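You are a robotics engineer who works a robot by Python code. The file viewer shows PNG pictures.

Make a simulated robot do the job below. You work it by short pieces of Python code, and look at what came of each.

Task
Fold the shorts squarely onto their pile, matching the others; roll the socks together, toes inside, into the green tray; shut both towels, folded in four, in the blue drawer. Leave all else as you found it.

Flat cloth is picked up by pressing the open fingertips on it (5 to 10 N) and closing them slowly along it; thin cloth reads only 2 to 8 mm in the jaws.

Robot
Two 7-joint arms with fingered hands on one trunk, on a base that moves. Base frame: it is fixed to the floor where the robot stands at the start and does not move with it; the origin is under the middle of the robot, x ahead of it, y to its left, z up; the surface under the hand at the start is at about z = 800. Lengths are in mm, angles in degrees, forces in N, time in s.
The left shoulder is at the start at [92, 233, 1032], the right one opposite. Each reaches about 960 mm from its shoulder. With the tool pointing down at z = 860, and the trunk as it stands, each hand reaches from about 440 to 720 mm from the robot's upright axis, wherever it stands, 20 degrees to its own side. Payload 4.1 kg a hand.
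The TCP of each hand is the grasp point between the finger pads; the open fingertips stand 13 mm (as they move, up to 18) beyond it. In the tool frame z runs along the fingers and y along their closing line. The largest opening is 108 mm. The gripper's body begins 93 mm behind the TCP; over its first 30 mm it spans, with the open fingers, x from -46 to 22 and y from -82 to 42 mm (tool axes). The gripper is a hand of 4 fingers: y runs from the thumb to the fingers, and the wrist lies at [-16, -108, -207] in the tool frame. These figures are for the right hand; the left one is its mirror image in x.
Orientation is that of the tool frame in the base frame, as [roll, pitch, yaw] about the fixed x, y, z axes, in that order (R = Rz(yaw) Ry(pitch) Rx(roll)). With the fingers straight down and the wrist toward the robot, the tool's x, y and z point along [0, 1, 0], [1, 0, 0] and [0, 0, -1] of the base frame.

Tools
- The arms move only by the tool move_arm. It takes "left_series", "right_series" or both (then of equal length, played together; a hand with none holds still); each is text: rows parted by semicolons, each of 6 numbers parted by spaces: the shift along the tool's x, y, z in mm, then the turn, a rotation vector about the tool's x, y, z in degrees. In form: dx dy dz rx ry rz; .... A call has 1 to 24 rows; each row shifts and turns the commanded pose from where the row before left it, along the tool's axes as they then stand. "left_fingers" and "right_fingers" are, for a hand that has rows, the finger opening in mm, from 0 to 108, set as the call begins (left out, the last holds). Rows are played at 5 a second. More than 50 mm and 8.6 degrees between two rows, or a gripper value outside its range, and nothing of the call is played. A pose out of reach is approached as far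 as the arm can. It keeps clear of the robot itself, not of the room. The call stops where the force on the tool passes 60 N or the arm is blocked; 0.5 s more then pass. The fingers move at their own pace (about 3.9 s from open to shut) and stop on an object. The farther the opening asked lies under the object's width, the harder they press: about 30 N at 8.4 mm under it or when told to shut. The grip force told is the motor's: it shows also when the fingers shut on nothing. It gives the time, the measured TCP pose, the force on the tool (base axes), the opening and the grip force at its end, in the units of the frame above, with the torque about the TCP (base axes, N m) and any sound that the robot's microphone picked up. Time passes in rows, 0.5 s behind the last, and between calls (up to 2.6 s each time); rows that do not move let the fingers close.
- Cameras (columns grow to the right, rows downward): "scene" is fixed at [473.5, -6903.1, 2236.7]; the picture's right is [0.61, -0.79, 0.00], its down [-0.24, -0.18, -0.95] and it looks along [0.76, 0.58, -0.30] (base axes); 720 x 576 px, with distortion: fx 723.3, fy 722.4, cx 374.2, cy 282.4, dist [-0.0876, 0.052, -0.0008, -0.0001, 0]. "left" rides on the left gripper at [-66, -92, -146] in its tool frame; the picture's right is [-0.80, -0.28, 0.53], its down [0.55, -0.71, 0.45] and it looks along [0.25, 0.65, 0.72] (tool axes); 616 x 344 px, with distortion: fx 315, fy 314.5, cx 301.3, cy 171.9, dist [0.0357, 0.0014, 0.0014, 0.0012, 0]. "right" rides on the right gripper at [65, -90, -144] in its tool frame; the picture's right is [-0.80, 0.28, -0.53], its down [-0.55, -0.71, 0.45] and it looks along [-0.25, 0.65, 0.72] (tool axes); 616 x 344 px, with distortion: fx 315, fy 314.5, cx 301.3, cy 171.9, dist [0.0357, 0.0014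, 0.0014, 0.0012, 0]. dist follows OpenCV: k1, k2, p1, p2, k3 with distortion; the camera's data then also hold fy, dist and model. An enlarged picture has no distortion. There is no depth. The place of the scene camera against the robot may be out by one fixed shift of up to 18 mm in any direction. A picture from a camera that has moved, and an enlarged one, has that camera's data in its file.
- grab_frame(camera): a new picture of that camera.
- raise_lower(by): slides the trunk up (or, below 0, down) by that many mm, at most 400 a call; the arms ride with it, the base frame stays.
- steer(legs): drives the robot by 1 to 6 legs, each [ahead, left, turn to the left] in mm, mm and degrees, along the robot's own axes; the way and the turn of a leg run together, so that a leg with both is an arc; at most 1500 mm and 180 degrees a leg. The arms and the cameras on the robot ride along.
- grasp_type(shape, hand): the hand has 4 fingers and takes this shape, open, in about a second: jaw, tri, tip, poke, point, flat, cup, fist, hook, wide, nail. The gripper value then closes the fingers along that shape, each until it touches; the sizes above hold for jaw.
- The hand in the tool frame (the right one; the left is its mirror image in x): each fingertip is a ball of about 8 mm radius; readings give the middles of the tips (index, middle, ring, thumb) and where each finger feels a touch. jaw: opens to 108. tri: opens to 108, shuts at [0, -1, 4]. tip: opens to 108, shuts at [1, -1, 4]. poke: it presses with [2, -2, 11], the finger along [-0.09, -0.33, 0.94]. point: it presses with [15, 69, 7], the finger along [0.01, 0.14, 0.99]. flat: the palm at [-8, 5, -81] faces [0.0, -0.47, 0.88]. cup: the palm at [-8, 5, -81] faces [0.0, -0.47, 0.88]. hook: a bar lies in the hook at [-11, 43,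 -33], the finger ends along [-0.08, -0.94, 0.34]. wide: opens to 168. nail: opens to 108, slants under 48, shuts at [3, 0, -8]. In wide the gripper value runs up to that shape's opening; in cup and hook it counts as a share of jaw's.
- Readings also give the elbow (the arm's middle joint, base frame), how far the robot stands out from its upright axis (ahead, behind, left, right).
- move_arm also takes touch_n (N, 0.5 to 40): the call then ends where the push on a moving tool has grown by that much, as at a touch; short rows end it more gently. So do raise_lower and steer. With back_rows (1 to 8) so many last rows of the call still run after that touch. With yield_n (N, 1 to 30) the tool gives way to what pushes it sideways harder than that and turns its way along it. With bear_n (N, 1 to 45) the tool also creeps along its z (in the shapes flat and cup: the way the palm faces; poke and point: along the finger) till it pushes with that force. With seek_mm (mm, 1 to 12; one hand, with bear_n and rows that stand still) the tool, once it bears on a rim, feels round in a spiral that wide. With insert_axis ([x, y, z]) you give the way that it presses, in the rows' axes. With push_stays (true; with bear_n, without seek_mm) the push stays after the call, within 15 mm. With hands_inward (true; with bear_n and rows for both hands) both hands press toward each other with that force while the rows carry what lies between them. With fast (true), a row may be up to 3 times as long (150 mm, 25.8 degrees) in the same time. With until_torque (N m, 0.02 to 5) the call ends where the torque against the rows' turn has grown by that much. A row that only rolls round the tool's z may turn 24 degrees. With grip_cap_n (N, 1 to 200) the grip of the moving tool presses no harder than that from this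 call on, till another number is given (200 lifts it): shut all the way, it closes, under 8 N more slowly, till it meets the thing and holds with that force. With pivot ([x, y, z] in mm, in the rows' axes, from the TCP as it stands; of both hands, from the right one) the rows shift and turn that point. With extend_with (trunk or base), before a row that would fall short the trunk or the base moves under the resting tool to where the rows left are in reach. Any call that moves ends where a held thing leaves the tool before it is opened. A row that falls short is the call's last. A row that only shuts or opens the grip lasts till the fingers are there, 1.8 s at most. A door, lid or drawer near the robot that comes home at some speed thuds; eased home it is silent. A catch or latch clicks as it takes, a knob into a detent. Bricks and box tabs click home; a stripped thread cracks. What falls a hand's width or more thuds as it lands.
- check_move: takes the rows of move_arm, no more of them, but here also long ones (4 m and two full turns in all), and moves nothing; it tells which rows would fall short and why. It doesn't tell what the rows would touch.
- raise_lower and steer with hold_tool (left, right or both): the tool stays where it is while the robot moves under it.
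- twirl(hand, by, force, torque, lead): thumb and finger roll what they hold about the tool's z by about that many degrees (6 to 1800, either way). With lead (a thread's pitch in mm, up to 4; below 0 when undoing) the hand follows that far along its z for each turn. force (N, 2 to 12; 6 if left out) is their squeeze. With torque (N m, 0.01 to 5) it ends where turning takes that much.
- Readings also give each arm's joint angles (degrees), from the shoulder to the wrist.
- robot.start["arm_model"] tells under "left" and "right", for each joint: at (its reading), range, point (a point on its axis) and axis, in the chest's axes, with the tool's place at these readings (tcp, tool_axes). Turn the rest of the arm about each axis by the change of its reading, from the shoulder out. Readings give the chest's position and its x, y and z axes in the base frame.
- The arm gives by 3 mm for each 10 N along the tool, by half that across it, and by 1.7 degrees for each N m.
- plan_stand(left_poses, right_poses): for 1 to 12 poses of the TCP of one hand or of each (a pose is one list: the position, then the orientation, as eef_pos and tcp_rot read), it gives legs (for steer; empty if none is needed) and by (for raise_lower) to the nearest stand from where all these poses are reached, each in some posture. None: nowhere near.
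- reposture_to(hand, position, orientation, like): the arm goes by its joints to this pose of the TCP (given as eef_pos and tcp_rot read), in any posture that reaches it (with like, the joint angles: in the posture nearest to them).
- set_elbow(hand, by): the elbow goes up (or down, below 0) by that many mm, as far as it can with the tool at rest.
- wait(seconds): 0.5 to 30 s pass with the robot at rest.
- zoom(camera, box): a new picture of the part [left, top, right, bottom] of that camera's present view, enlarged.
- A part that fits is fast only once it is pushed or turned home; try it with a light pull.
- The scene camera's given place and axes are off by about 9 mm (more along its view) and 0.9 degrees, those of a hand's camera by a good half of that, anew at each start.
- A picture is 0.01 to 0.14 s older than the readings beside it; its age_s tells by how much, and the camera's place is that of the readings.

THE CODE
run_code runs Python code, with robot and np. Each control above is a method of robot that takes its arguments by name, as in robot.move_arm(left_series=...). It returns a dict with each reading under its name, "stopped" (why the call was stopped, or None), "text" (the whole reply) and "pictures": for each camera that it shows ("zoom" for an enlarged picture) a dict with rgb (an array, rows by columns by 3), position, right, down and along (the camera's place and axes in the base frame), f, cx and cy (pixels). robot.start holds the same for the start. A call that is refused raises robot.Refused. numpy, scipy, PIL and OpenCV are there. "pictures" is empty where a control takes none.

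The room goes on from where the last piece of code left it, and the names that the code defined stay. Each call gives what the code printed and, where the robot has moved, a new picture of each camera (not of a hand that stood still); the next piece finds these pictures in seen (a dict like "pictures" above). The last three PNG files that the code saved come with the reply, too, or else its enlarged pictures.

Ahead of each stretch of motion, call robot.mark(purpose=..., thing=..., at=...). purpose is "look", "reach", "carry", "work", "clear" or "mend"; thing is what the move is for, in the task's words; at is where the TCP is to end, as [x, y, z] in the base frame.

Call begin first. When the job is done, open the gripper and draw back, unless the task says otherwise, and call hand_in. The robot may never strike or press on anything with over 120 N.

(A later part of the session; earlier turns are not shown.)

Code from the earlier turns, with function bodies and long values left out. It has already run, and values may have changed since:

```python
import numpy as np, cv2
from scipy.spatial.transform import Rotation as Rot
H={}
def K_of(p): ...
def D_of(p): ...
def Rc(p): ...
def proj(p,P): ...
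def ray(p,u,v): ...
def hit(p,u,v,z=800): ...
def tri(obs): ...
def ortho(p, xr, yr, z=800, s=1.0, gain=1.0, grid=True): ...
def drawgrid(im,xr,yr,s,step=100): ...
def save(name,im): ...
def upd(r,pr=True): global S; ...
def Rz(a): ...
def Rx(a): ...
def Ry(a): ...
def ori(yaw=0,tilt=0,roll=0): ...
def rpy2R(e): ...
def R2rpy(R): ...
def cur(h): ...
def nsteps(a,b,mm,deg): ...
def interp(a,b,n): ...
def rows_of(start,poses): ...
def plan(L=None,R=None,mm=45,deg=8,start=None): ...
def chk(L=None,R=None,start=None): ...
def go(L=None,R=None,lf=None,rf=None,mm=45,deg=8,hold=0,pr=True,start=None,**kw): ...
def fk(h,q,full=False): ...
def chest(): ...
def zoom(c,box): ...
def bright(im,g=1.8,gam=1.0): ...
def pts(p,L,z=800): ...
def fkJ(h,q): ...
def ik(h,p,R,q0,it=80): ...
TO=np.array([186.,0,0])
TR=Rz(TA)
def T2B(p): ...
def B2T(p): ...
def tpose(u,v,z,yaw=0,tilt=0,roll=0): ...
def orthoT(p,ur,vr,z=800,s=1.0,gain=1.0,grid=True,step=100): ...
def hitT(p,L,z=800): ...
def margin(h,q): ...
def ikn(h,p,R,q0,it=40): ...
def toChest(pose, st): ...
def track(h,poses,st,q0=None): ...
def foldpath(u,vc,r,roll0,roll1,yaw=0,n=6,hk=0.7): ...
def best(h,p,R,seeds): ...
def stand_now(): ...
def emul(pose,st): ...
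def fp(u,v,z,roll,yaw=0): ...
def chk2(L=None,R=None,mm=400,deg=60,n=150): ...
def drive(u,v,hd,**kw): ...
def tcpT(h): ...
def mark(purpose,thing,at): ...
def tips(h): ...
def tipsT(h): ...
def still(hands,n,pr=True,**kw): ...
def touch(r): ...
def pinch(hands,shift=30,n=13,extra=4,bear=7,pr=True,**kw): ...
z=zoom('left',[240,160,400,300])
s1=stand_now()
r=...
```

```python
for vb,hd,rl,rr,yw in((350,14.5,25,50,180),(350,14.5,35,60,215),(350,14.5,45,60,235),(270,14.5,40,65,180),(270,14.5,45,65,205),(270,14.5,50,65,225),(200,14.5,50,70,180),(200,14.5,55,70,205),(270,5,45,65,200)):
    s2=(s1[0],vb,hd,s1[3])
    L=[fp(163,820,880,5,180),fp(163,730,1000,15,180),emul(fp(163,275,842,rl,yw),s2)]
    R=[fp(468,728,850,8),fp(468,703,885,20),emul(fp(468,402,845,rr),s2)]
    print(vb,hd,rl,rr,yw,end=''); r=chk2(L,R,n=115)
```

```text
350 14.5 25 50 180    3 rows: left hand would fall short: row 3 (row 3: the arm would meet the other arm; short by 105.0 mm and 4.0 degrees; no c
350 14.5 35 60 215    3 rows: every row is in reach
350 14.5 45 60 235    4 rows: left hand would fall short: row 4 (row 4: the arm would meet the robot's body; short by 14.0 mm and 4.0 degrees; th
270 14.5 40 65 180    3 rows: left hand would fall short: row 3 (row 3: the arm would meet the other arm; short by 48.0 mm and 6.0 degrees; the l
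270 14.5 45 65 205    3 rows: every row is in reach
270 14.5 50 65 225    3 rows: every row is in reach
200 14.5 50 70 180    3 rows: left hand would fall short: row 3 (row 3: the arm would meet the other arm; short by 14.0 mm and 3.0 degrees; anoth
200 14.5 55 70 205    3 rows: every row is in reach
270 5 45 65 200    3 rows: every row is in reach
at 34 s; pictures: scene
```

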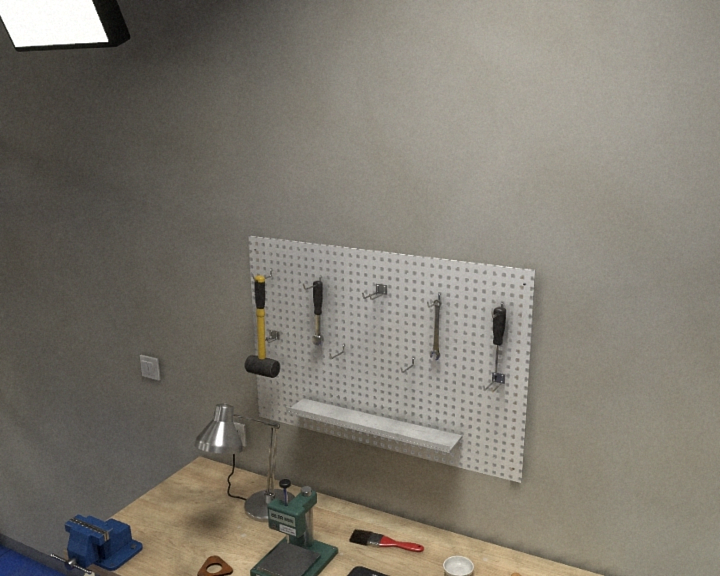

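```python
L=[fp(163,850,845,0,180),fp(163,810,915,8,185),fp(163,735,985,15,195)]
R=[fp(468,735,830,3),fp(468,727,850,10),fp(468,715,868,18)]
mark('work','the shorts',L[-1][0])
r=go(L,R,mm=25,deg=5)
print(tcpT('left'),tcpT('right'))
```

```text
t 37.5 stopped None
  left [206.0, 752.1, 981.0] [-176.4, 14.8, -63.6] F [1.0, -0.2, -1.6] w 0.0 gf 29.8 J [88.1, 26.0, -87.7, 87.2, -58.7, 95.6, 80.5]
  right [508.7, 791.2, 865.6] [179.9, -18.2, 100.8] F [0.6, 0.4, 1.0] w 0.0 gf 30.0 J [57.1, 41.0, -56.3, 86.7, -141.6, 63.1, -100.5]
[163.1 734.5 981. ] [467.7 715.1 865.6]
at 38 s; pictures: scene, right, left
```

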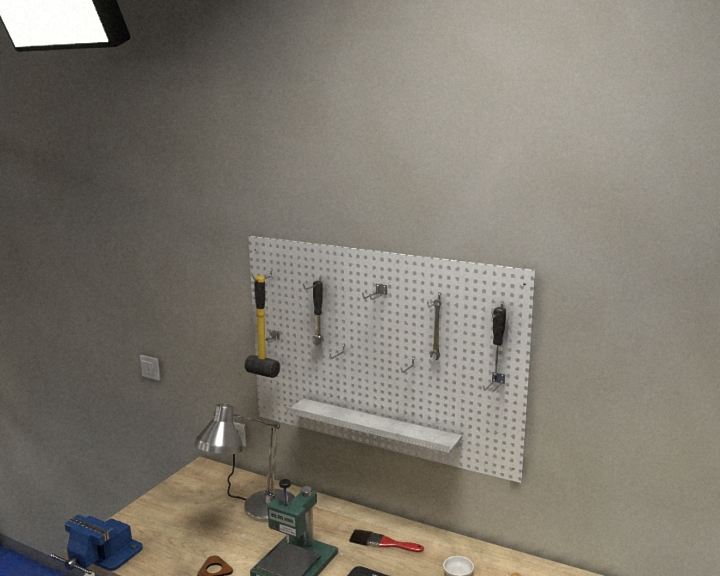

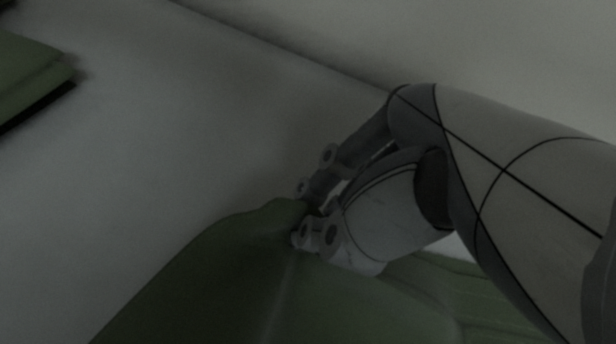

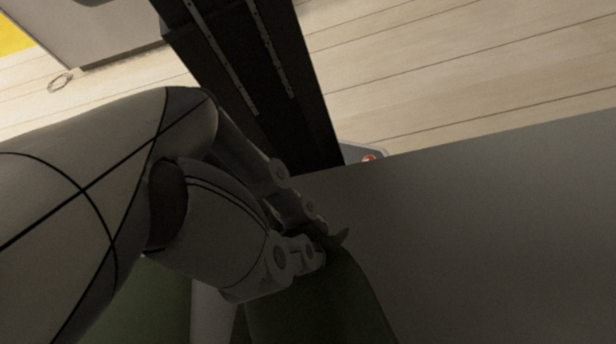

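```python
mark('work','the shorts',T2B([163,440,981]))
r=drive(s1[0],s1[1]-295,14.5)
print(tcpT('left'),tcpT('right'))
for rl,rr,yw in((40,60,215),(45,65,215),(45,65,225),(35,55,215)):
    L=[fp(163,345,935,rl*0.7,yw-5),fp(163,280,845,rl,yw)]
    R=[fp(468,412,858,rr*0.7),fp(468,402,845,rr)]
    print(rl,rr,yw,end=''); r=chk2(L,R,n=115)
```

```text
drive None [-246.5  325.1   15.  1221.3]
[164.7 438.2 981. ] [468.8 418.1 865.5]
40 60 215    2 rows: every row is in reach
45 65 215    2 rows: left hand would fall short: row 2 (row 2: the arm would meet the robot's body; short by 12.0 mm and 2.0 degrees; an
45 65 225    2 rows: every row is in reach
35 55 215    2 rows: every row is in reach
at 41 s; pictures: scene, right, left
```

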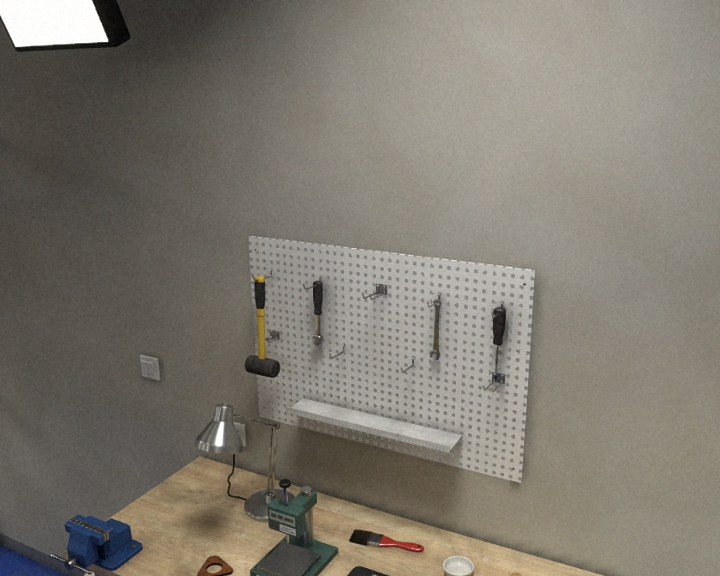

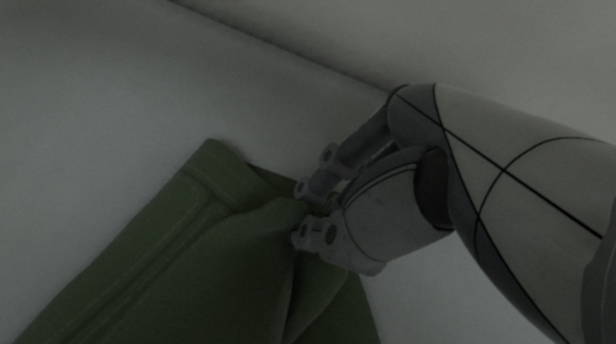

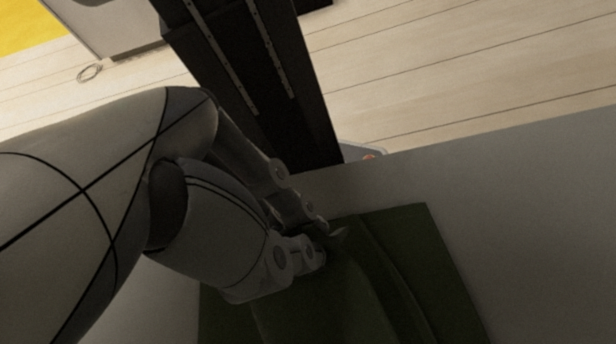

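```python
H['l6']=seen['left']; H['r6']=seen['right']
print(hitT(H['r6'],[(208,138),(14,343)],815),hitT(H['r6'],[(380,343),(358,275)],805),hitT(H['l6'],[(425,203),(491,343),(199,290),(199,343)],805))
z=zoom('right',[60,100,420,344]); save('b.png',bright(z['rgb'],3))
z=zoom('left',[180,170,500,344]); save('c.png',bright(z['rgb'],3.5))
```

```text
[[551.3 515.2 815. ]
 [384.3 530.7 815. ]] [[451.5 339.6 805. ]
 [491.2 362.2 805. ]] [[ 74.6 534.8 805. ]
 [211.5 548.4 805. ]
 [130.2 259.8 805. ]
 [185.8 267.8 805. ]]
at 41 s; pictures: b.png, c.png
```

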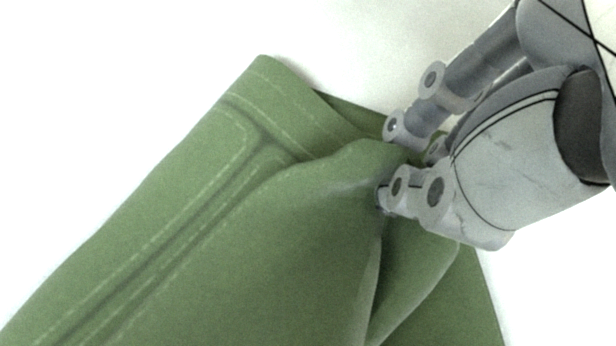

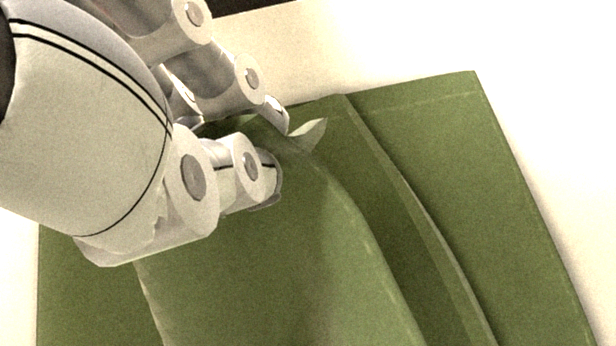

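```python
Lb=[fp(163,480,1070,15,205),fp(163,545,1115,12,210),fp(163,610,1092,10,215)]
Rb=[fp(468,455,960,22),fp(468,535,1005,24),fp(468,605,975,25)]
r=chk2(Lb,Rb,n=260)
Lb=[fp(163,480,1070,12,215),fp(163,545,1115,5,225),fp(163,610,1092,0,225)]
Rb=[fp(468,455,960,25),fp(468,535,1005,32),fp(468,595,978,35)]
r=chk2(Lb,Rb,n=260)
```

```text
3 rows: every row is in reach
    3 rows: every row is in reach
at 41 s; pictures: scene
```

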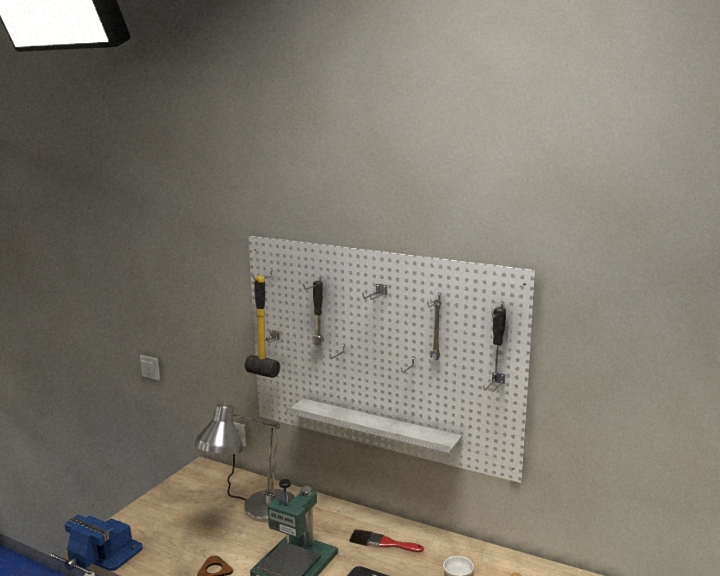

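```python
Lb=[fp(165,475,1060,15,205),fp(165,545,1102,12,210),fp(165,610,1075,10,210)]
Rb=[fp(468,455,945,22),fp(468,535,988,24),fp(468,603,955,25)]
mark('mend','the shorts',Lb[-1][0])
r=go(Lb,Rb,mm=22,deg=5)
print(tcpT('left'),tcpT('right'))
```

```text
t 44.4 stopped None
  left [231.4, 630.5, 1074.2] [-174.8, 8.9, -48.7] F [0.8, 0.3, -0.2] w 0.0 gf 30.2 J [86.6, 55.7, -80.2, 96.5, -54.5, 100.2, 76.7]
  right [530.3, 682.2, 954.8] [179.9, -25.1, 101.2] F [-0.6, 1.2, 0.6] w 0.0 gf 31.0 J [70.9, 22.0, -54.7, 69.5, -141.1, 65.0, -97.3]
[ 164.9  610.3 1074.2] [468.1 604.  954.8]
at 45 s; pictures: scene, right, left
```

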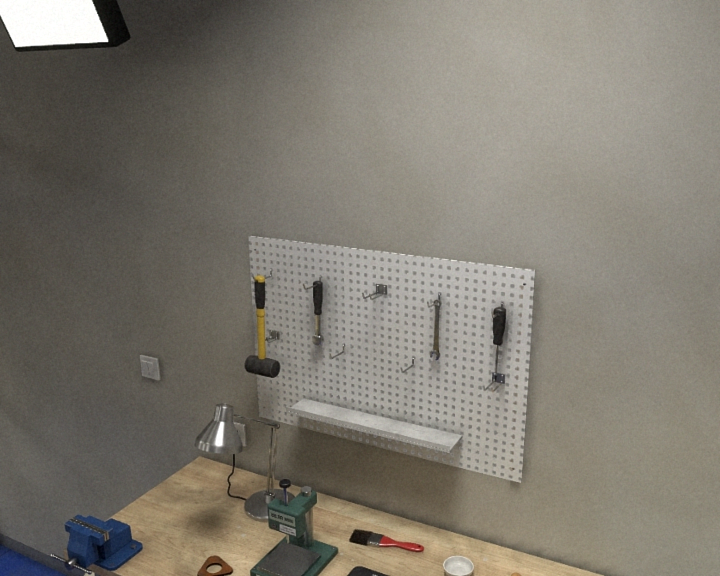

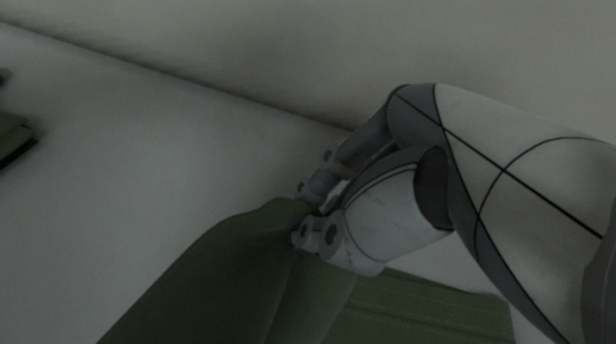

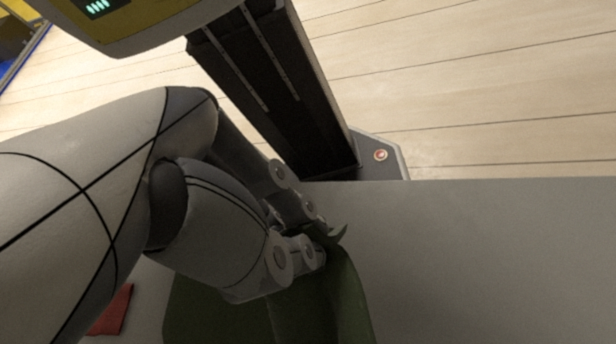

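```python
print(hitT(seen['right'],[(503,299),(390,270),(513,343)],805),hitT(seen['left'],[(179,274),(162,325)],805))
Lf=[fp(165,568,1086,14,210),fp(165,465,1066,20,212),fp(165,370,1003,28,214),fp(164,308,915,36,215),fp(164,283,848,40,215)]
Rf=[fp(468,568,962,28),fp(468,510,950,36),fp(468,458,917,45),fp(468,424,876,54),fp(468,408,846,60)]
r=chk2(Lf,Rf,n=260)
if 'every row is in reach' in r['text']:
    mark('work','the shorts',Lf[-1][0])
    r=go(Lf,Rf,mm=22,deg=5)
    print(tcpT('left'),tcpT('right'))
```

```text
[[563.  389.6 805. ]
 [550.6 507.7 805. ]
 [521.4 386.3 805. ]] [[160.6 274.7 805. ]
 [237.4 273.8 805. ]]
    5 rows: every row is in reach
t 52.1 stopped None
  left [295.0, 308.0, 850.8] [-154.8, 31.4, -36.6] F [1.0, 0.7, -0.9] w 0.0 gf 29.9 J [88.6, -9.6, -102.2, 52.2, -61.0, 90.8, 103.9]
  right [567.2, 488.3, 847.1] [-180.0, -60.0, 100.9] F [1.2, 0.9, 1.0] w 0.0 gf 30.2 J [39.4, 46.1, -52.6, 80.3, -125.9, 11.8, -102.1]
[165.8 281.5 850.8] [467.4 406.6 847.1]
at 52 s; pictures: scene, right, left
```

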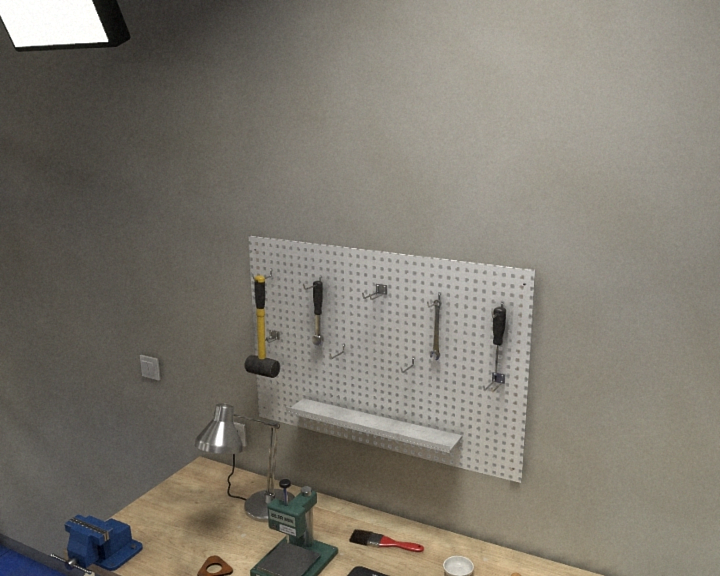

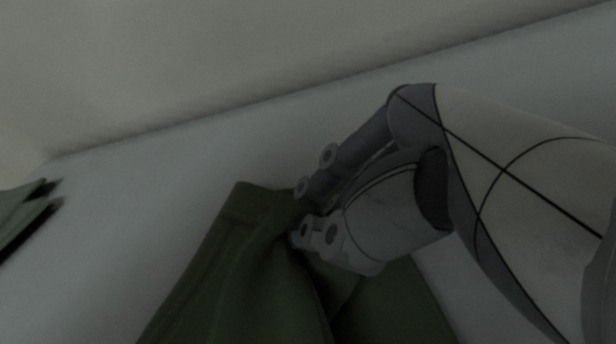

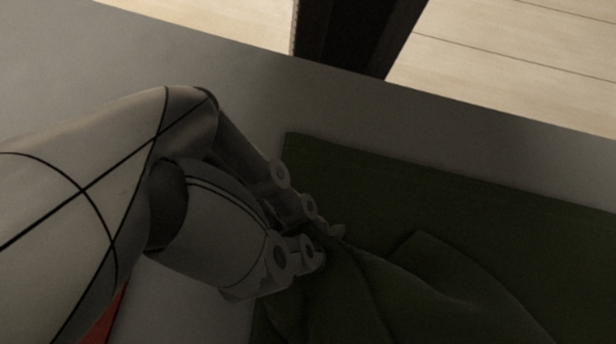

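```python
H['l7']=seen['left']; H['r7']=seen['right']
print(hitT(H['r7'],[(238,181),(135,343)],815),hitT(H['r7'],[(409,255),(458,343)],805),hitT(H['l7'],[(287,132),(615,212),(251,343),(419,231),(556,343)],806))
z=zoom('right',[100,140,470,344]); save('b.png',bright(z['rgb'],3.5))
z=zoom('left',[220,110,616,344]); save('c.png',bright(z['rgb'],4.5))
```

```text
[[556.5 525.  815. ]
 [405.3 534.7 815. ]] [[482.8 358.5 805. ]
 [437.9 334.7 805. ]] [[ 77.4 254.  806. ]
 [ 72.6 523.5 806. ]
 [228.2 269.6 806. ]
 [130.4 369.2 806. ]
 [181.3 466.1 806. ]]
at 53 s; pictures: b.png, c.png
```

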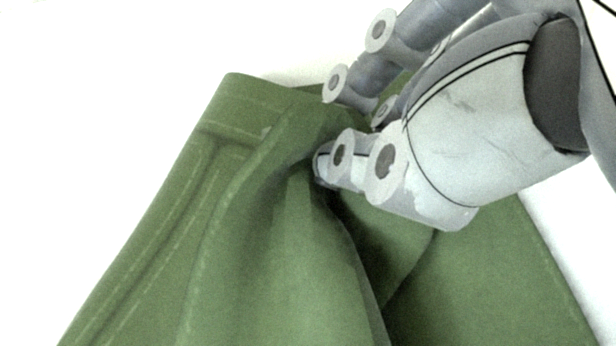

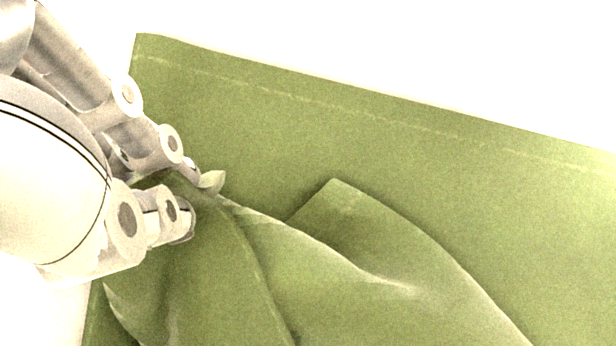

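```python
Lb=[fp(165,380,985,30,214),fp(165,480,1065,18,212),fp(165,560,1092,12,210),fp(165,625,1062,10,210)]
Rb=[fp(468,440,905,50),fp(468,490,955,35),fp(468,555,978,26),fp(468,620,935,25)]
Lf=[fp(165,580,1040,12,210),fp(165,480,945,26,212),fp(165,385,850,42,215)]
Rf=[fp(468,595,935,30),fp(468,540,890,50),fp(468,490,850,72)]
r=chk2(Lb+Lf,Rb+Rf,n=260)
if 'every row is in reach' in r['text']:
    mark('mend','the shorts',Lf[-1][0])
    r=go(Lb,Rb,mm=30,deg=6,pr=False)
    r=go(Lf,Rf,mm=16,deg=4)
    print(tcpT('left'),tcpT('right'))
```

```text
7 rows: every row is in reach
t 63.3 stopped None
  left [275.8, 407.7, 850.9] [-152.8, 33.3, -35.9] F [0.7, -0.9, -1.7] w 0.0 gf 30.0 J [85.8, 4.2, -101.2, 67.6, -67.8, 91.0, 106.5]
  right [553.2, 568.6, 849.4] [-179.4, -72.1, 100.3] F [0.8, 1.7, 3.9] w 0.0 gf 30.4 J [42.0, 36.0, -54.4, 71.3, -133.9, 1.2, -90.3]
[165.9 383.1 850.9] [468.9 488.1 849.4]
at 63 s; pictures: scene, right, left
```

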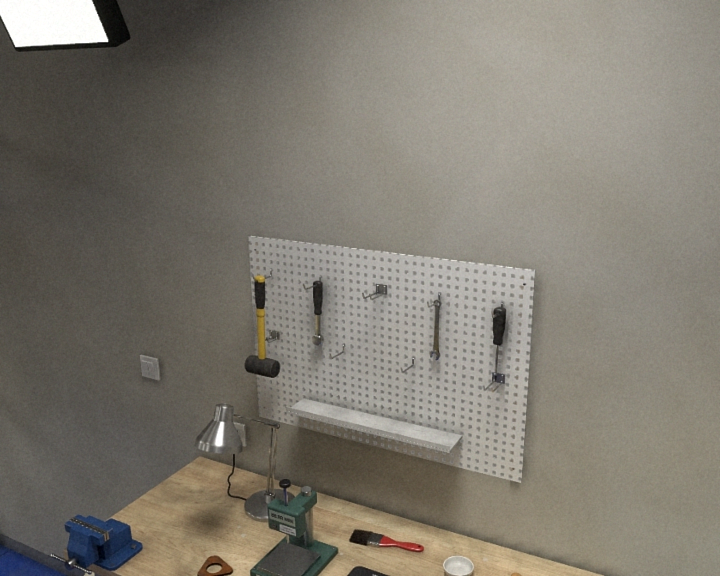

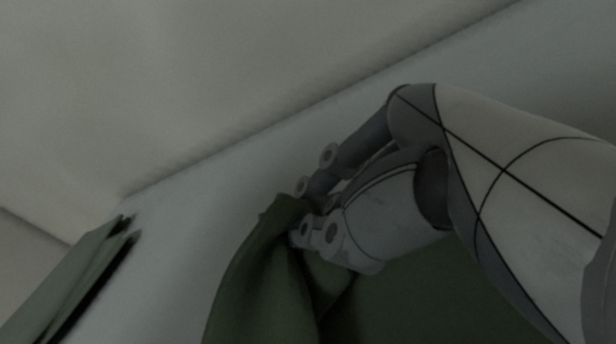

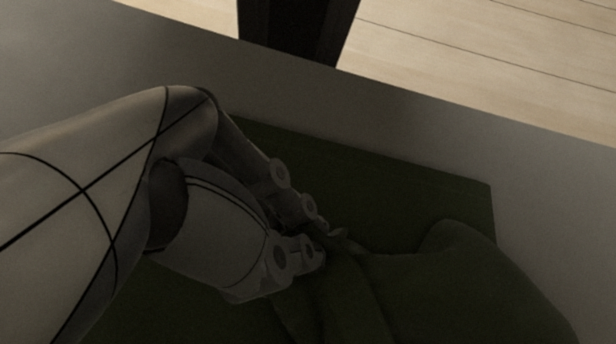

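```python
H['l8']=seen['left']; H['r8']=seen['right']
print(hitT(H['r8'],[(259,215),(200,343)],820),hitT(H['l8'],[(490,184),(445,219),(499,249),(578,343)],810))
z=zoom('right',[140,160,470,344]); save('b.png',bright(z['rgb'],3.5))
z=zoom('left',[220,130,616,344]); save('c.png',bright(z['rgb'],4.5))
```

```text
[[527.5 585.6 820. ]
 [418.4 585.3 820. ]] [[ 75.9 528.7 810. ]
 [116.1 492.2 810. ]
 [127.9 535.  810. ]
 [178.2 588.9 810. ]]
at 63 s; pictures: b.png, c.png
```

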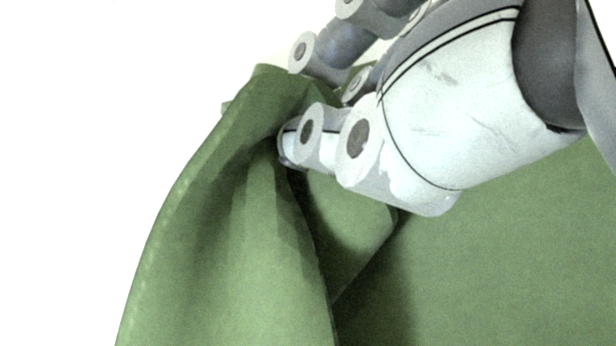

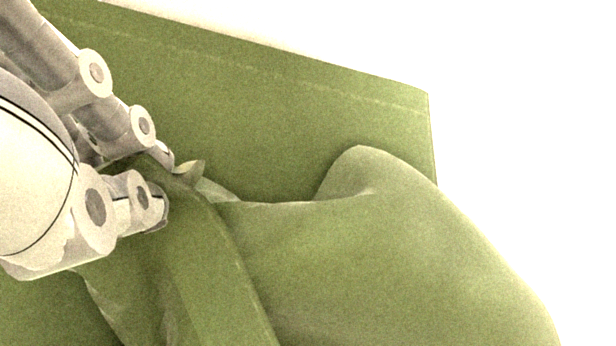

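```python
L1=[fp(160,325,872,52,215)]; R1=[fp(468,448,872,84)]
L2=[fp(150,270,905,45,215)]; R2=[fp(480,375,900,84)]
r=chk2(L1+L2,R1+R2,n=200)
if 'every row is in reach' in r['text']:
    mark('work','the shorts',L1[-1][0])
    r=go(L1,R1,mm=12,deg=3)
    print(tcpT('left'),tcpT('right'))
```

```text
2 rows: every row is in reach
t 65.3 stopped None
  left [281.3, 349.6, 871.9] [-143.6, 40.1, -30.0] F [-0.2, 1.0, -0.1] w 0.0 gf 29.5 J [89.3, -8.9, -102.9, 54.0, -64.6, 99.8, 110.4]
  right [559.6, 528.8, 872.0] [-180.0, -84.1, 100.9] F [-0.2, 3.4, 4.0] w 0.0 gf 30.3 J [41.0, 40.7, -58.7, 71.2, -131.7, -14.2, -82.1]
[160.3 325.  871.9] [467.6 447.8 872. ]
at 66 s; pictures: scene, right, left
```

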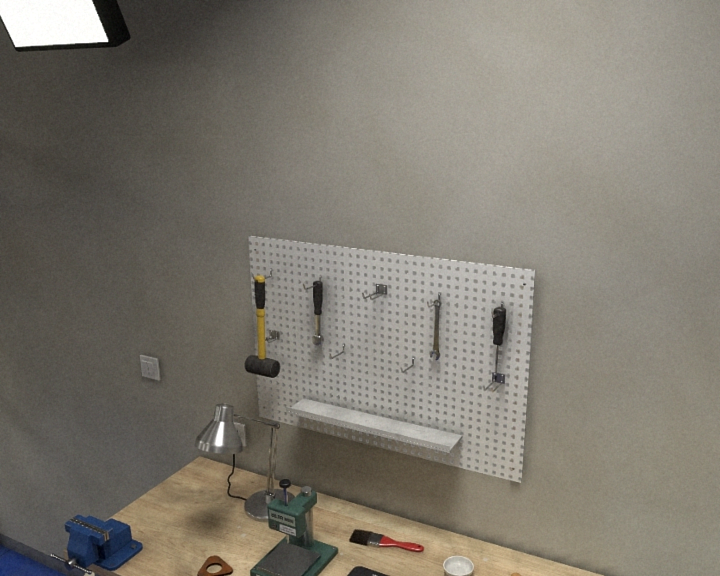

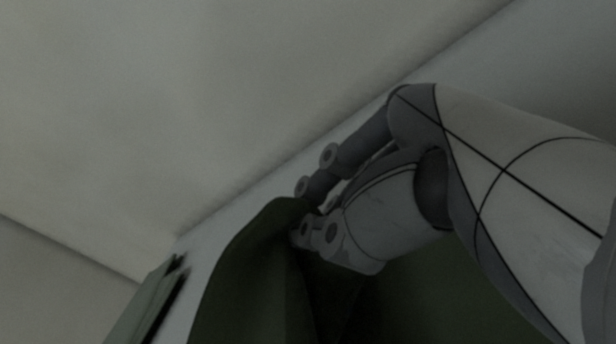

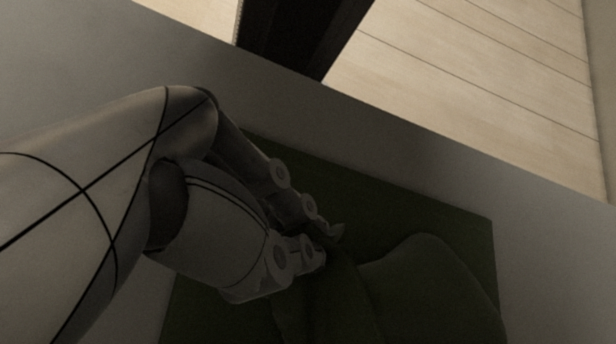

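```python
mark('clear','the shorts',L2[-1][0])
r=go([fp(158,312,876,52,215),fp(150,270,905,45,215)],[fp(470,432,874,84),fp(480,375,900,84)],lf=70,rf=70,mm=[4,14],deg=3)
L3=[fp(150,360,1040,15,190),tpose(170,520,1150,110,-5),tpose(260,600,1200,20,-28)]
R3=[fp(450,330,1020,50),tpose(380,280,1130,10,-10),tpose(270,270,1200,15,-28)]
r=chk2(L3,R3,n=200)
```

```text
t 69.0 stopped None
  left [281.6, 293.9, 904.4] [-150.2, 35.5, -34.4] F [-0.4, 0.0, -2.1] w 68.9 gf 0.1 J [88.9, -10.9, -92.2, 53.7, -68.2, 101.6, 112.1]
  right [586.0, 459.8, 900.3] [-180.0, -84.1, 100.9] F [0.5, 4.3, 3.1] w 68.9 gf 0.0 J [43.0, 51.3, -62.9, 75.8, -131.3, -17.7, -74.9]
    5 rows: every row is in reach
at 69 s; pictures: scene, right, left
```

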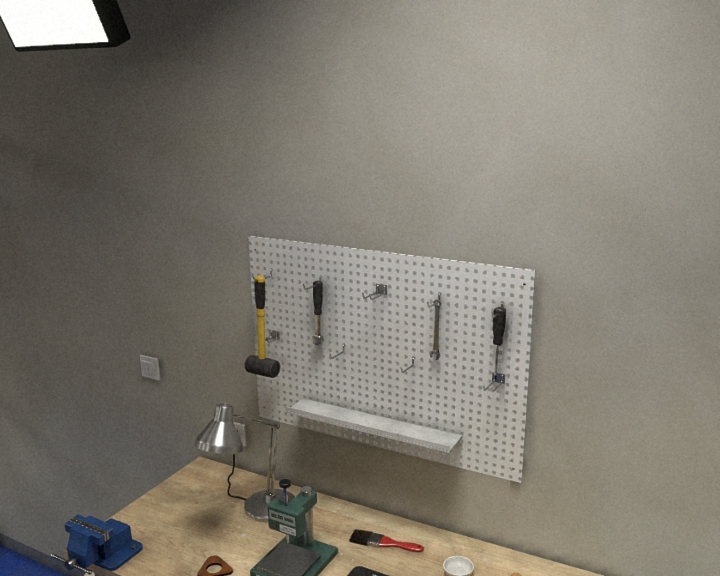

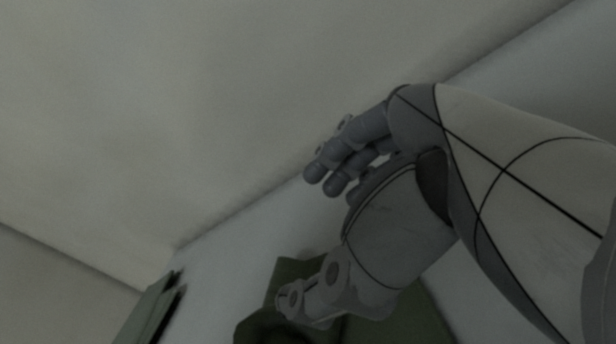

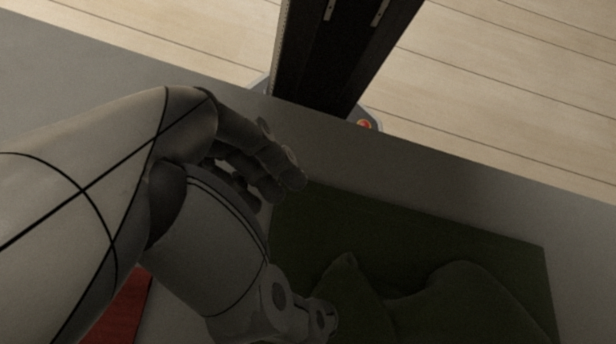

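```python
mark('look','the shorts',L3[-1][0])
r=go(L3,R3)
def grab(c): return robot.grab_frame(camera=c)['pictures'][c]
H['l9']=grab('left'); H['r9']=grab('right')
ur=(0,700); vr=(150,750)
save('a.png',np.hstack([orthoT(H['l9'],ur,vr,z=812,s=1,gain=2.6),orthoT(H['r9'],ur,vr,z=812,s=1,gain=2.2)]))
```

```text
t 72.9 stopped None
  left [254.3, 514.8, 1130.2] [-176.9, 2.1, -134.3] F [2.3, 0.7, -1.2] w 68.9 gf 0.0 J [119.6, 36.9, -101.0, 101.6, -57.0, 101.5, 7.4]
  right [515.5, 359.8, 1110.9] [-172.2, -8.9, 108.9] F [1.3, -1.2, 1.5] w 69.2 gf 0.1 J [90.9, 71.9, -76.2, 104.1, -96.8, 68.6, -115.4]
t 76.9 stopped None
  left [326.0, 638.7, 1200.2] [-152.2, 0.1, 120.9] F [-0.5, 0.2, -1.9] w 68.9 gf 0.0 J [107.0, 60.6, -83.6, 89.7, -73.8, 89.2, -123.9]
  right [399.8, 317.5, 1200.2] [-152.0, 0.1, 116.1] F [0.8, -2.2, 0.8] w 69.2 gf 0.0 J [100.7, 70.7, -73.3, 104.4, -74.5, 93.3, -124.0]
at 77 s; pictures: scene, right, left, a.png
```

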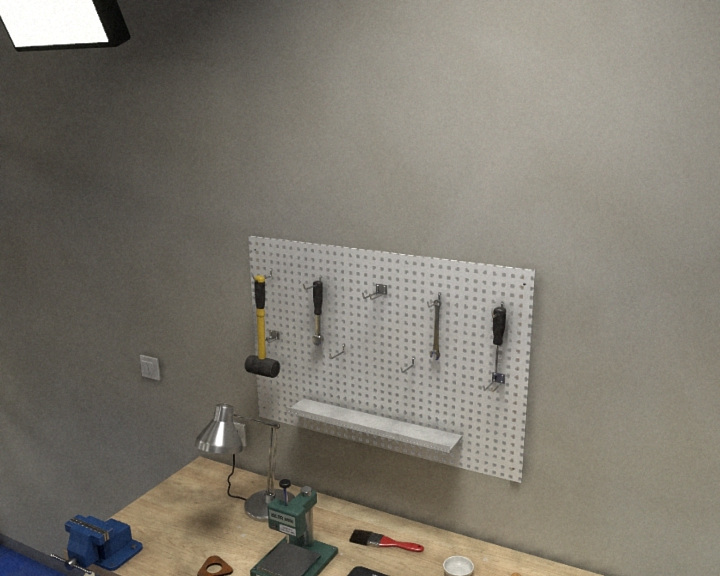

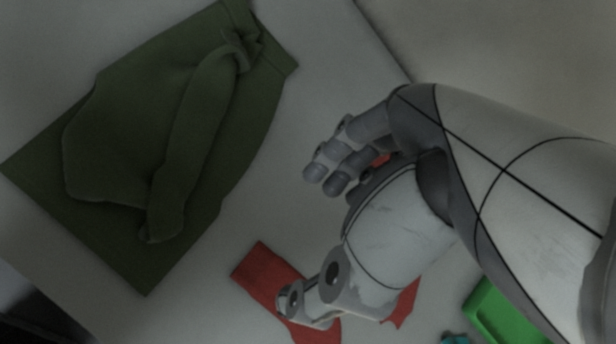

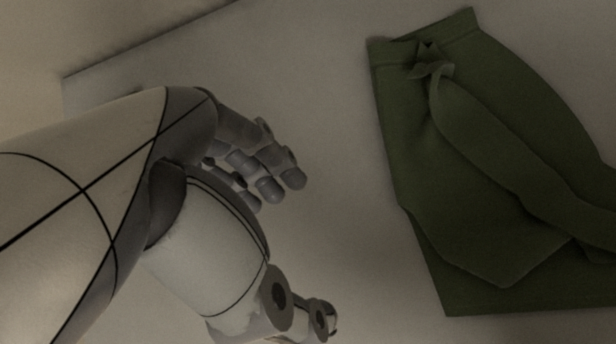

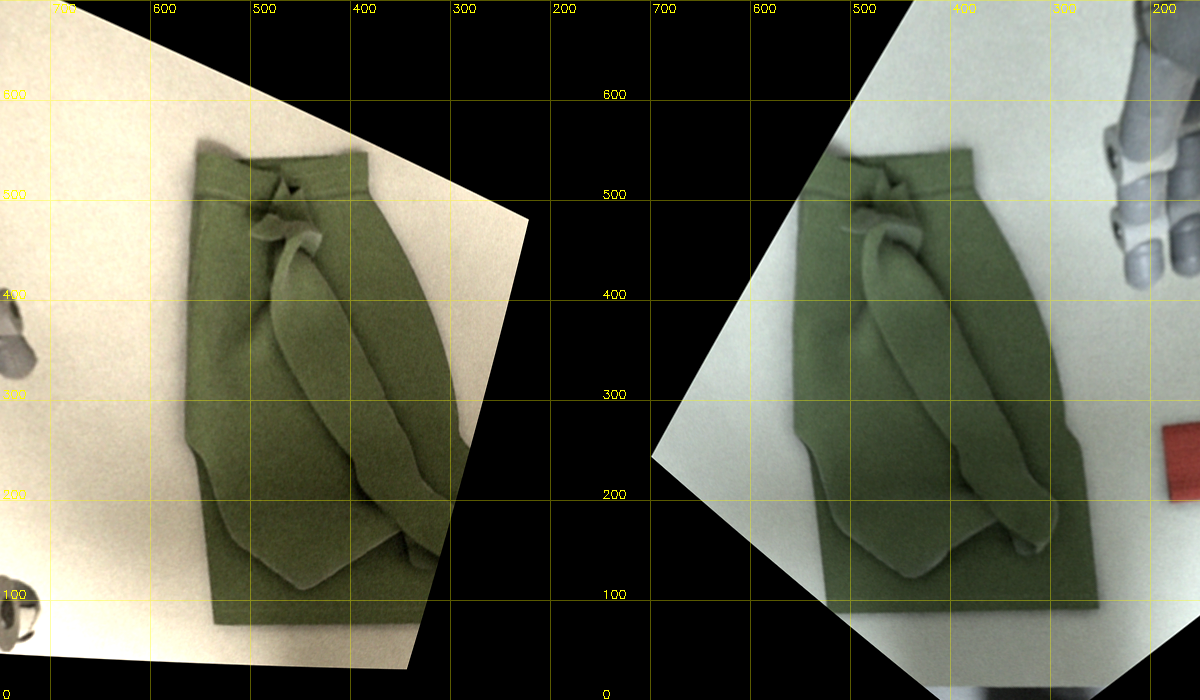

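```python
z1=zoom('left',[380,20,480,110]); z2=zoom('right',[190,10,290,100]); H['z9a']=z1; H['z9b']=z2
save('a.png',np.vstack([bright(z1['rgb'],3.5),bright(z2['rgb'],3)]))
z3=zoom('right',[50,110,210,260]); z4=zoom('left',[400,170,616,310]); H['z9c']=z3; H['z9d']=z4
save('b.png',np.vstack([bright(z3['rgb'],3.2),bright(z4['rgb'],3.8)]))
```

```text
at 77 s; pictures: a.png, b.png
```

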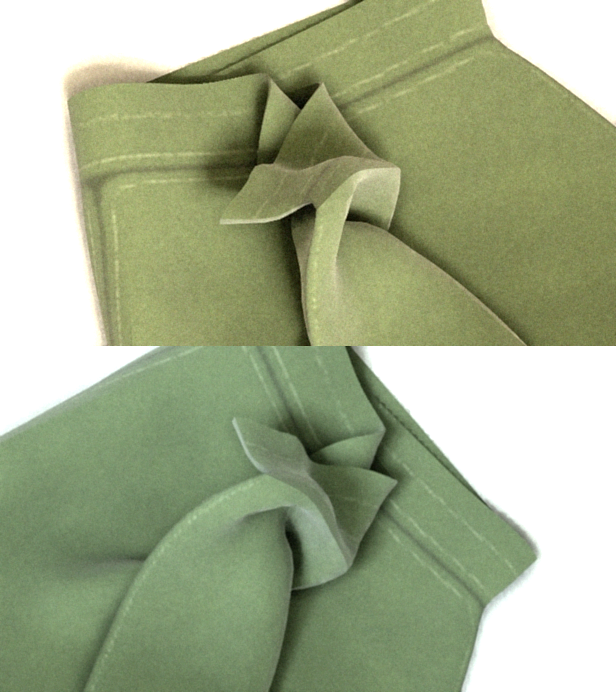

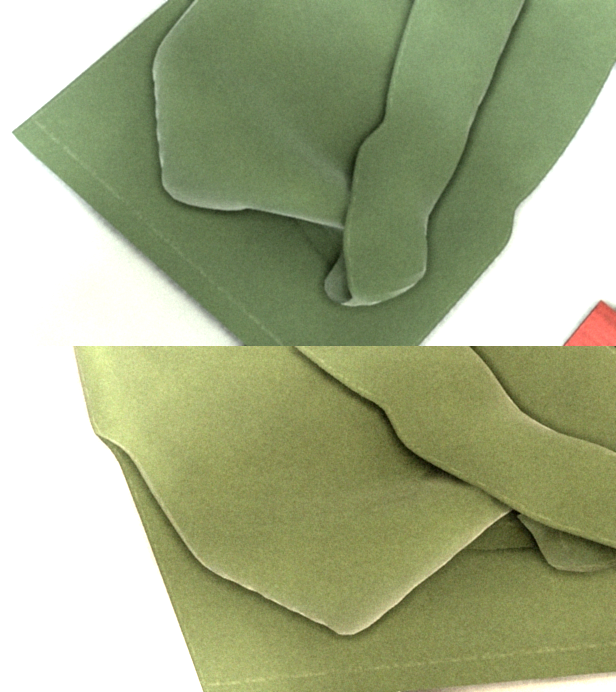

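```python
def triT(obs):
    X,e=tri(obs); print(B2T(X).round(1),e); return B2T(X)
A_,B_=H['z9a'],H['z9b']
for n,a,b in [('tip',(221,222),(236,73)),('tab2',(325,83),(396,134)),('band fold',(268,75),(383,83)),('p',(398,167),(346,222)),('bottom band seam R',(495,38),(484,258)),('p4',(390,230),(295,243))]:
    print(n,end=' '); triT([(A_,*a),(B_,*b)])
print('inner hem bottom',end=' '); triT([(H['l9'],446,316),(H['r9'],0,167)])
print('waist R corner',end=' '); triT([(H['l9'],471,7),(H['r9'],299,65)])
print('leg point',end=' '); triT([(H['z9d'],347,287),(H['z9c'],168,195)])
print('tucked',end=' '); triT([(H['z9d'],556,222),(H['z9c'],326,296)])
```

```text
tip [462.4 502.6 833.2] [array([-0.7, -8.6]), array([-7. ,  4.3])]
tab2 [514.9 446.4 812.8] [array([-0.4, -7.3]), array([-5.3,  3.4])]
band fold [525.8 467.8 814.9] [array([-0.5, -6.2]), array([-4.6,  3. ])]
p [467.5 428.3 813. ] [array([-0.4, -5. ]), array([-3.7,  2.4])]
bottom band seam R [514.  377.3 803.4] [array([-0.1, -9. ]), array([-6.2,  3.8])]
p4 [444.6 436.2 804. ] [array([-0.4, -4.9]), array([-3.8,  2.3])]
inner hem bottom [ 73.4 534.4 777.6] [array([-0.4, -5.5]), array([-7.4,  2.5])]
waist R corner [556.7 379.7 797.9] [array([-0. , -1.9]), array([-1.2,  0.8])]
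leg point [111.5 444.3 790.9] [array([-1.3, -9.8]), array([-9.5,  4.5])]
tucked [133.3 326.1 783.3] [array([-1.8, -9.7]), array([-7.6,  4.7])]
at 77 s; pictures: none, as the robot has not moved
```

```python
from scipy.optimize import least_squares
from scipy.spatial import cKDTree
from scipy import ndimage as ndi
def handmask(c):
    m=np.zeros((344,616),np.uint8)
    if c=='right': P=[(388,78),(440,76),(616,135),(616,344),(260,344),(270,290),(315,245),(335,212),(292,205),(292,150)]
    else: P=[(215,80),(160,80),(0,125),(0,344),(345,344),(345,295),(300,250),(278,215),(315,200),(315,150)]
    cv2.fillPoly(m,[np.array(P)],1); return m>0
def edgepts(p,c,kind):
    im=cv2.GaussianBlur(p['rgb'].astype(np.float32),(0,0),1.0); R,G,B=im[...,0],im[...,1],im[...,2]; T=R+G+B+1
    if kind=='red': m=((R-G)/T>0.15)
    else: m=((G-(R+B)/2)/T>0.045)&((G-R)/T<0.12)&((R-G)/T<0.02)&((G-B)/T>0.06)
    m=ndi.binary_opening(ndi.binary_closing(m,iterations=2),iterations=2)
    lab,n=ndi.label(m); out=[]; hm=handmask(c); gray=im[...,1]
    for k in range(1,n+1):
        mk=ndi.binary_fill_holes(lab==k)
        if mk.sum()<500: continue
        sm=cv2.GaussianBlur(mk.astype(np.float32),(0,0),2.5); gy,gx=np.gradient(sm)
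        cs,_=cv2.findContours(mk.astype(np.uint8),cv2.RETR_EXTERNAL,cv2.CHAIN_APPROX_NONE)
        for x,y in cs[0][::2,0]:
            if x<6 or y<6 or x>609 or y>337 or hm[y,x]: continue
            nn=-np.array([gx[y,x],gy[y,x]]); l=np.linalg.norm(nn)
            if l<1e-3: continue
            nn/=l; t=np.arange(-4,4.01,0.25)
            f=(R-G) if kind=='red' else (G-(R+B)/2)
            pr=ndi.map_coordinates(f,[y+t*nn[1],x+t*nn[0]],order=1); a,b=pr[:4].mean(),pr[-4:].mean()
            if a-b<3: continue
            w=np.clip((pr-b)/(a-b),0,1).sum()*0.25-4.125
            out.append((x+w*nn[0],y+w*nn[1]))
    return np.array(out)
def normpts(p,uv): return np.c_[cv2.undistortPoints(uv.reshape(-1,1,2).astype(float),K_of(p),D_of(p))[:,0],np.ones(len(uv))]
def corr(p,x):
    q=dict(p); R=Rc(p); q['position']=np.array(p['position'])+R.T@x[3:6]
    R2=Rot.from_rotvec(np.radians(x[:3])).as_matrix().T@R; q['right'],q['down'],q['along']=R2; return q
def backp(p,n,z):
    d=n@Rc(p); o=np.array(p['position']); return ((o+d*((z-o[2])/d[:,2])[:,None])-TO)@TR
sets=[]
for key in ['l0','l1','r1','r2','r3','r4','r9','l2','l3','l4','l5','r5','l6','l7','l8','l9']:
    c='left' if key[0]=='l' else 'right'; p=H[key]
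    for kind in('red','green'):
        uv=edgepts(p,c,kind)
        if len(uv)<15: continue
        n=normpts(p,uv); P=backp(p,n,803)
        ok=(P[:,0]>20)&(P[:,0]<680)&(P[:,1]<920)&(P[:,1]>-200)
        if kind=='green':
            ok&=P[:,1]>220
            if int(key[1])>=6: ok&=((P[:,0]<95)&(P[:,1]<550))|((P[:,1]<330)&(P[:,0]<420)&(P[:,1]<255+(P[:,0]-60)*0.2))
        if ok.sum()>15: sets.append((key,c,kind,n[ok]))
print([(s[0],s[2],len(s[3])) for s in sets])
def allP(x): return [backp(corr(H[k],x[:6] if c=='left' else x[6:12]),n,x[12]+(0 if kind=='red' else x[13]))[:,:2] for k,c,kind,n in sets]
x=np.zeros(14); x[12]=802; x[13]=2
for it in range(6):
    Ps=allP(x); pairs=[]
    for i in range(len(sets)):
        tr=cKDTree(Ps[i])
        _,nb=tr.query(Ps[i],7); Ni=np.array([np.linalg.svd(Ps[i][k]-Ps[i][k].mean(0))[2][1] for k in nb])
        for j in range(len(sets)):
            if i==j or sets[i][2]!=sets[j][2]: continue
            d,idx=tr.query(Ps[j]); dv=Ps[j]-Ps[i][idx]; tang=np.abs(dv[:,0]*Ni[idx,1]-dv[:,1]*Ni[idx,0])
            ok=(d<(15 if it<3 else 7))&(tang<4)
            if ok.sum()>10: pairs.append((i,j,idx[ok],np.where(ok)[0],Ni[idx[ok]]))
    def f(x):
        Ps=allP(x); r=[((Ps[j][b]-Ps[i][a])*N).sum(1)/np.sqrt(len(a))*2 for i,j,a,b,N in pairs]
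        return np.concatenate(r+[x[0:3]/0.35,x[3:6]/3,x[6:9]/0.35,x[9:12]/3,[(x[12]-802)/1,(x[13]-2)/2]])
    r0=f(x); o=least_squares(f,x); x=o.x
    print(it,len(pairs),round((r0**2).sum()),round(2*o.cost),x.round(2))
CALX=x
```

```text
[('l0', 'red', 138), ('l1', 'red', 179), ('r1', 'red', 41), ('r2', 'red', 461), ('r2', 'green', 42), ('r3', 'red', 241), ('r4', 'green', 306), ('r9', 'red', 52), ('r9', 'green', 153), ('l2', 'green', 144), ('l3', 'green', 182), ('l4', 'green', 72), ('l5', 'green', 99), ('r5', 'green', 131), ('l6', 'green', 50), ('l7', 'green', 138), ('l8', 'green', 85), ('l9', 'green', 135)]
0 75 19447 853 [-1.1000e-01 -3.0000e-02  2.1000e-01  6.1000e-01 -9.0000e-01 -3.0000e-01
 -1.4000e-01 -2.4000e-01  3.5000e-01 -2.5400e+00  4.4200e+00 -1.5140e+01
  8.0262e+02 -1.2100e+00]
1 81 739 706 [-8.0000e-02 -4.0000e-02  2.1000e-01  5.7000e-01 -6.3000e-01 -8.5000e-01
 -9.0000e-02 -2.4000e-01  3.6000e-01 -3.0200e+00  5.0200e+00 -1.5280e+01
  8.0268e+02 -1.3900e+00]
2 81 719 718 [-7.0000e-02 -4.0000e-02  2.1000e-01  5.9000e-01 -5.9000e-01 -8.4000e-01
 -9.0000e-02 -2.4000e-01  3.6000e-01 -3.0400e+00  5.0200e+00 -1.5300e+01
  8.0266e+02 -1.3700e+00]
3 81 660 659 [-8.0000e-02 -6.0000e-02  2.0000e-01  6.4000e-01 -5.9000e-01 -9.9000e-01
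 -1.0000e-01 -2.4000e-01  3.6000e-01 -3.0800e+00  5.0100e+00 -1.5290e+01
  8.0266e+02 -1.4000e+00]
4 81 654 654 [-8.0000e-02 -6.0000e-02  2.0000e-01  6.4000e-01 -5.9000e-01 -1.0100e+00
 -1.0000e-01 -2.3000e-01  3.6000e-01 -3.1100e+00  4.9900e+00 -1.5310e+01
  8.0266e+02 -1.4000e+00]
5 81 655 655 [-8.0000e-02 -6.0000e-02  2.0000e-01  6.4000e-01 -5.9000e-01 -1.0100e+00
 -1.0000e-01 -2.3000e-01  3.6000e-01 -3.1100e+00  4.9900e+00 -1.5310e+01
  8.0266e+02 -1.4000e+00]
at 77 s; pictures: none, as the robot has not moved
```

```python
CAL={'left':CALX[:6].copy(),'right':CALX[6:12].copy()}
def fix(p,c):
    if p.get('cal'): return p
    q=corr(p,CAL[c]); q['cal']=True; return q
def grab(c): return fix(robot.grab_frame(camera=c)['pictures'][c],c)
def zoom(c,box): return fix(robot.zoom(camera=c,box=box)['pictures']['zoom'],c)
for k in list(H):
    c={'pile_z':'left','pile_z2':'left','handle_z':'right','yel_z':'right','z9a':'left','z9b':'right','z9c':'right','z9d':'left'}.get(k,'left' if k[0]=='l' else 'right'); H[k]=fix(H[k],c)
print(proj(H['r9'],tips('right')).round(1),proj(H['l9'],tips('left')).round(1))
A_,B_=H['z9a'],H['z9b']
for n,a,b in [('tip',(221,222),(236,73)),('tab2',(325,83),(396,134)),('band fold',(268,75),(383,83)),('p',(398,167),(346,222)),('bottom band seam R',(495,38),(484,258)),('p4',(390,230),(295,243)),('notch',(313,205),(305,108))]:
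    print(n,end=' '); triT([(A_,*a),(B_,*b)])
print('inner hem bottom',end=' '); triT([(H['l9'],446,316),(H['r9'],0,167)])
print('waist R corner',end=' '); triT([(H['l9'],471,7),(H['r9'],299,65)])
print('leg point',end=' '); triT([(H['z9d'],347,287),(H['z9c'],168,195)])
print('tucked',end=' '); triT([(H['z9d'],556,222),(H['z9c'],326,296)])
print(hitT(H['r4'],[(47,0),(202,343)]),hitT(H['l4'],[(410,213),(615,111)]),hitT(H['r9'],[(145,297)],803))
ur=(380,600); vr=(350,590)
save('a.png',np.hstack([orthoT(A_,ur,vr,z=815,s=2.5,gain=3.3,step=50),orthoT(B_,ur,vr,z=815,s=2.5,gain=2.8,step=50)]))
```

```text
[[312.8 169.1]
 [333.1 183.7]
 [354.8 193.7]
 [291.1 295. ]] [[295.5 177.7]
 [273.8 191.7]
 [248.7 202.1]
 [318.5 312.1]]
tip [453.7 503.2 848. ] [array([-0.3, -2.7]), array([-2.2,  1.3])]
tab2 [507.  447.7 823.7] [array([-0.2, -2.5]), array([-1.8,  1.2])]
band fold [517.1 468.8 827.3] [array([-0.2, -1.9]), array([-1.3,  0.9])]
p [460.3 430.  822.8] [array([-0.1,  1.1]), array([ 0.8, -0.5])]
bottom band seam R [508.  378.7 809.3] [array([-0.1, -3.9]), array([-2.6,  1.6])]
p4 [437.4 438.  814.5] [array([-0. ,  1.8]), array([ 1.3, -0.8])]
notch [447.8 468.8 875.1] [array([  0.7, -24.9]), array([-19.5,   9.9])]
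inner hem bottom [ 69.9 536.2 791.9] [array([-0.1, -1. ]), array([-1.3,  0.4])]
waist R corner [550.5 381.  804. ] [array([-0. , -0.9]), array([-0.5,  0.4])]
leg point [106.5 447.2 801.8] [array([0. , 1.2]), array([ 1.1, -0.6])]
tucked [126.3 328.5 787.8] [array([0.1, 1.3]), array([ 1. , -0.6])]
[[ -2.1 877.7 800. ]
 [-10.7 198.  800. ]] [[  -3.1  912.5  800. ]
 [  13.7 1193.1  800. ]] [[ 73.8 252.1 803. ]]
at 77 s; pictures: a.png
```

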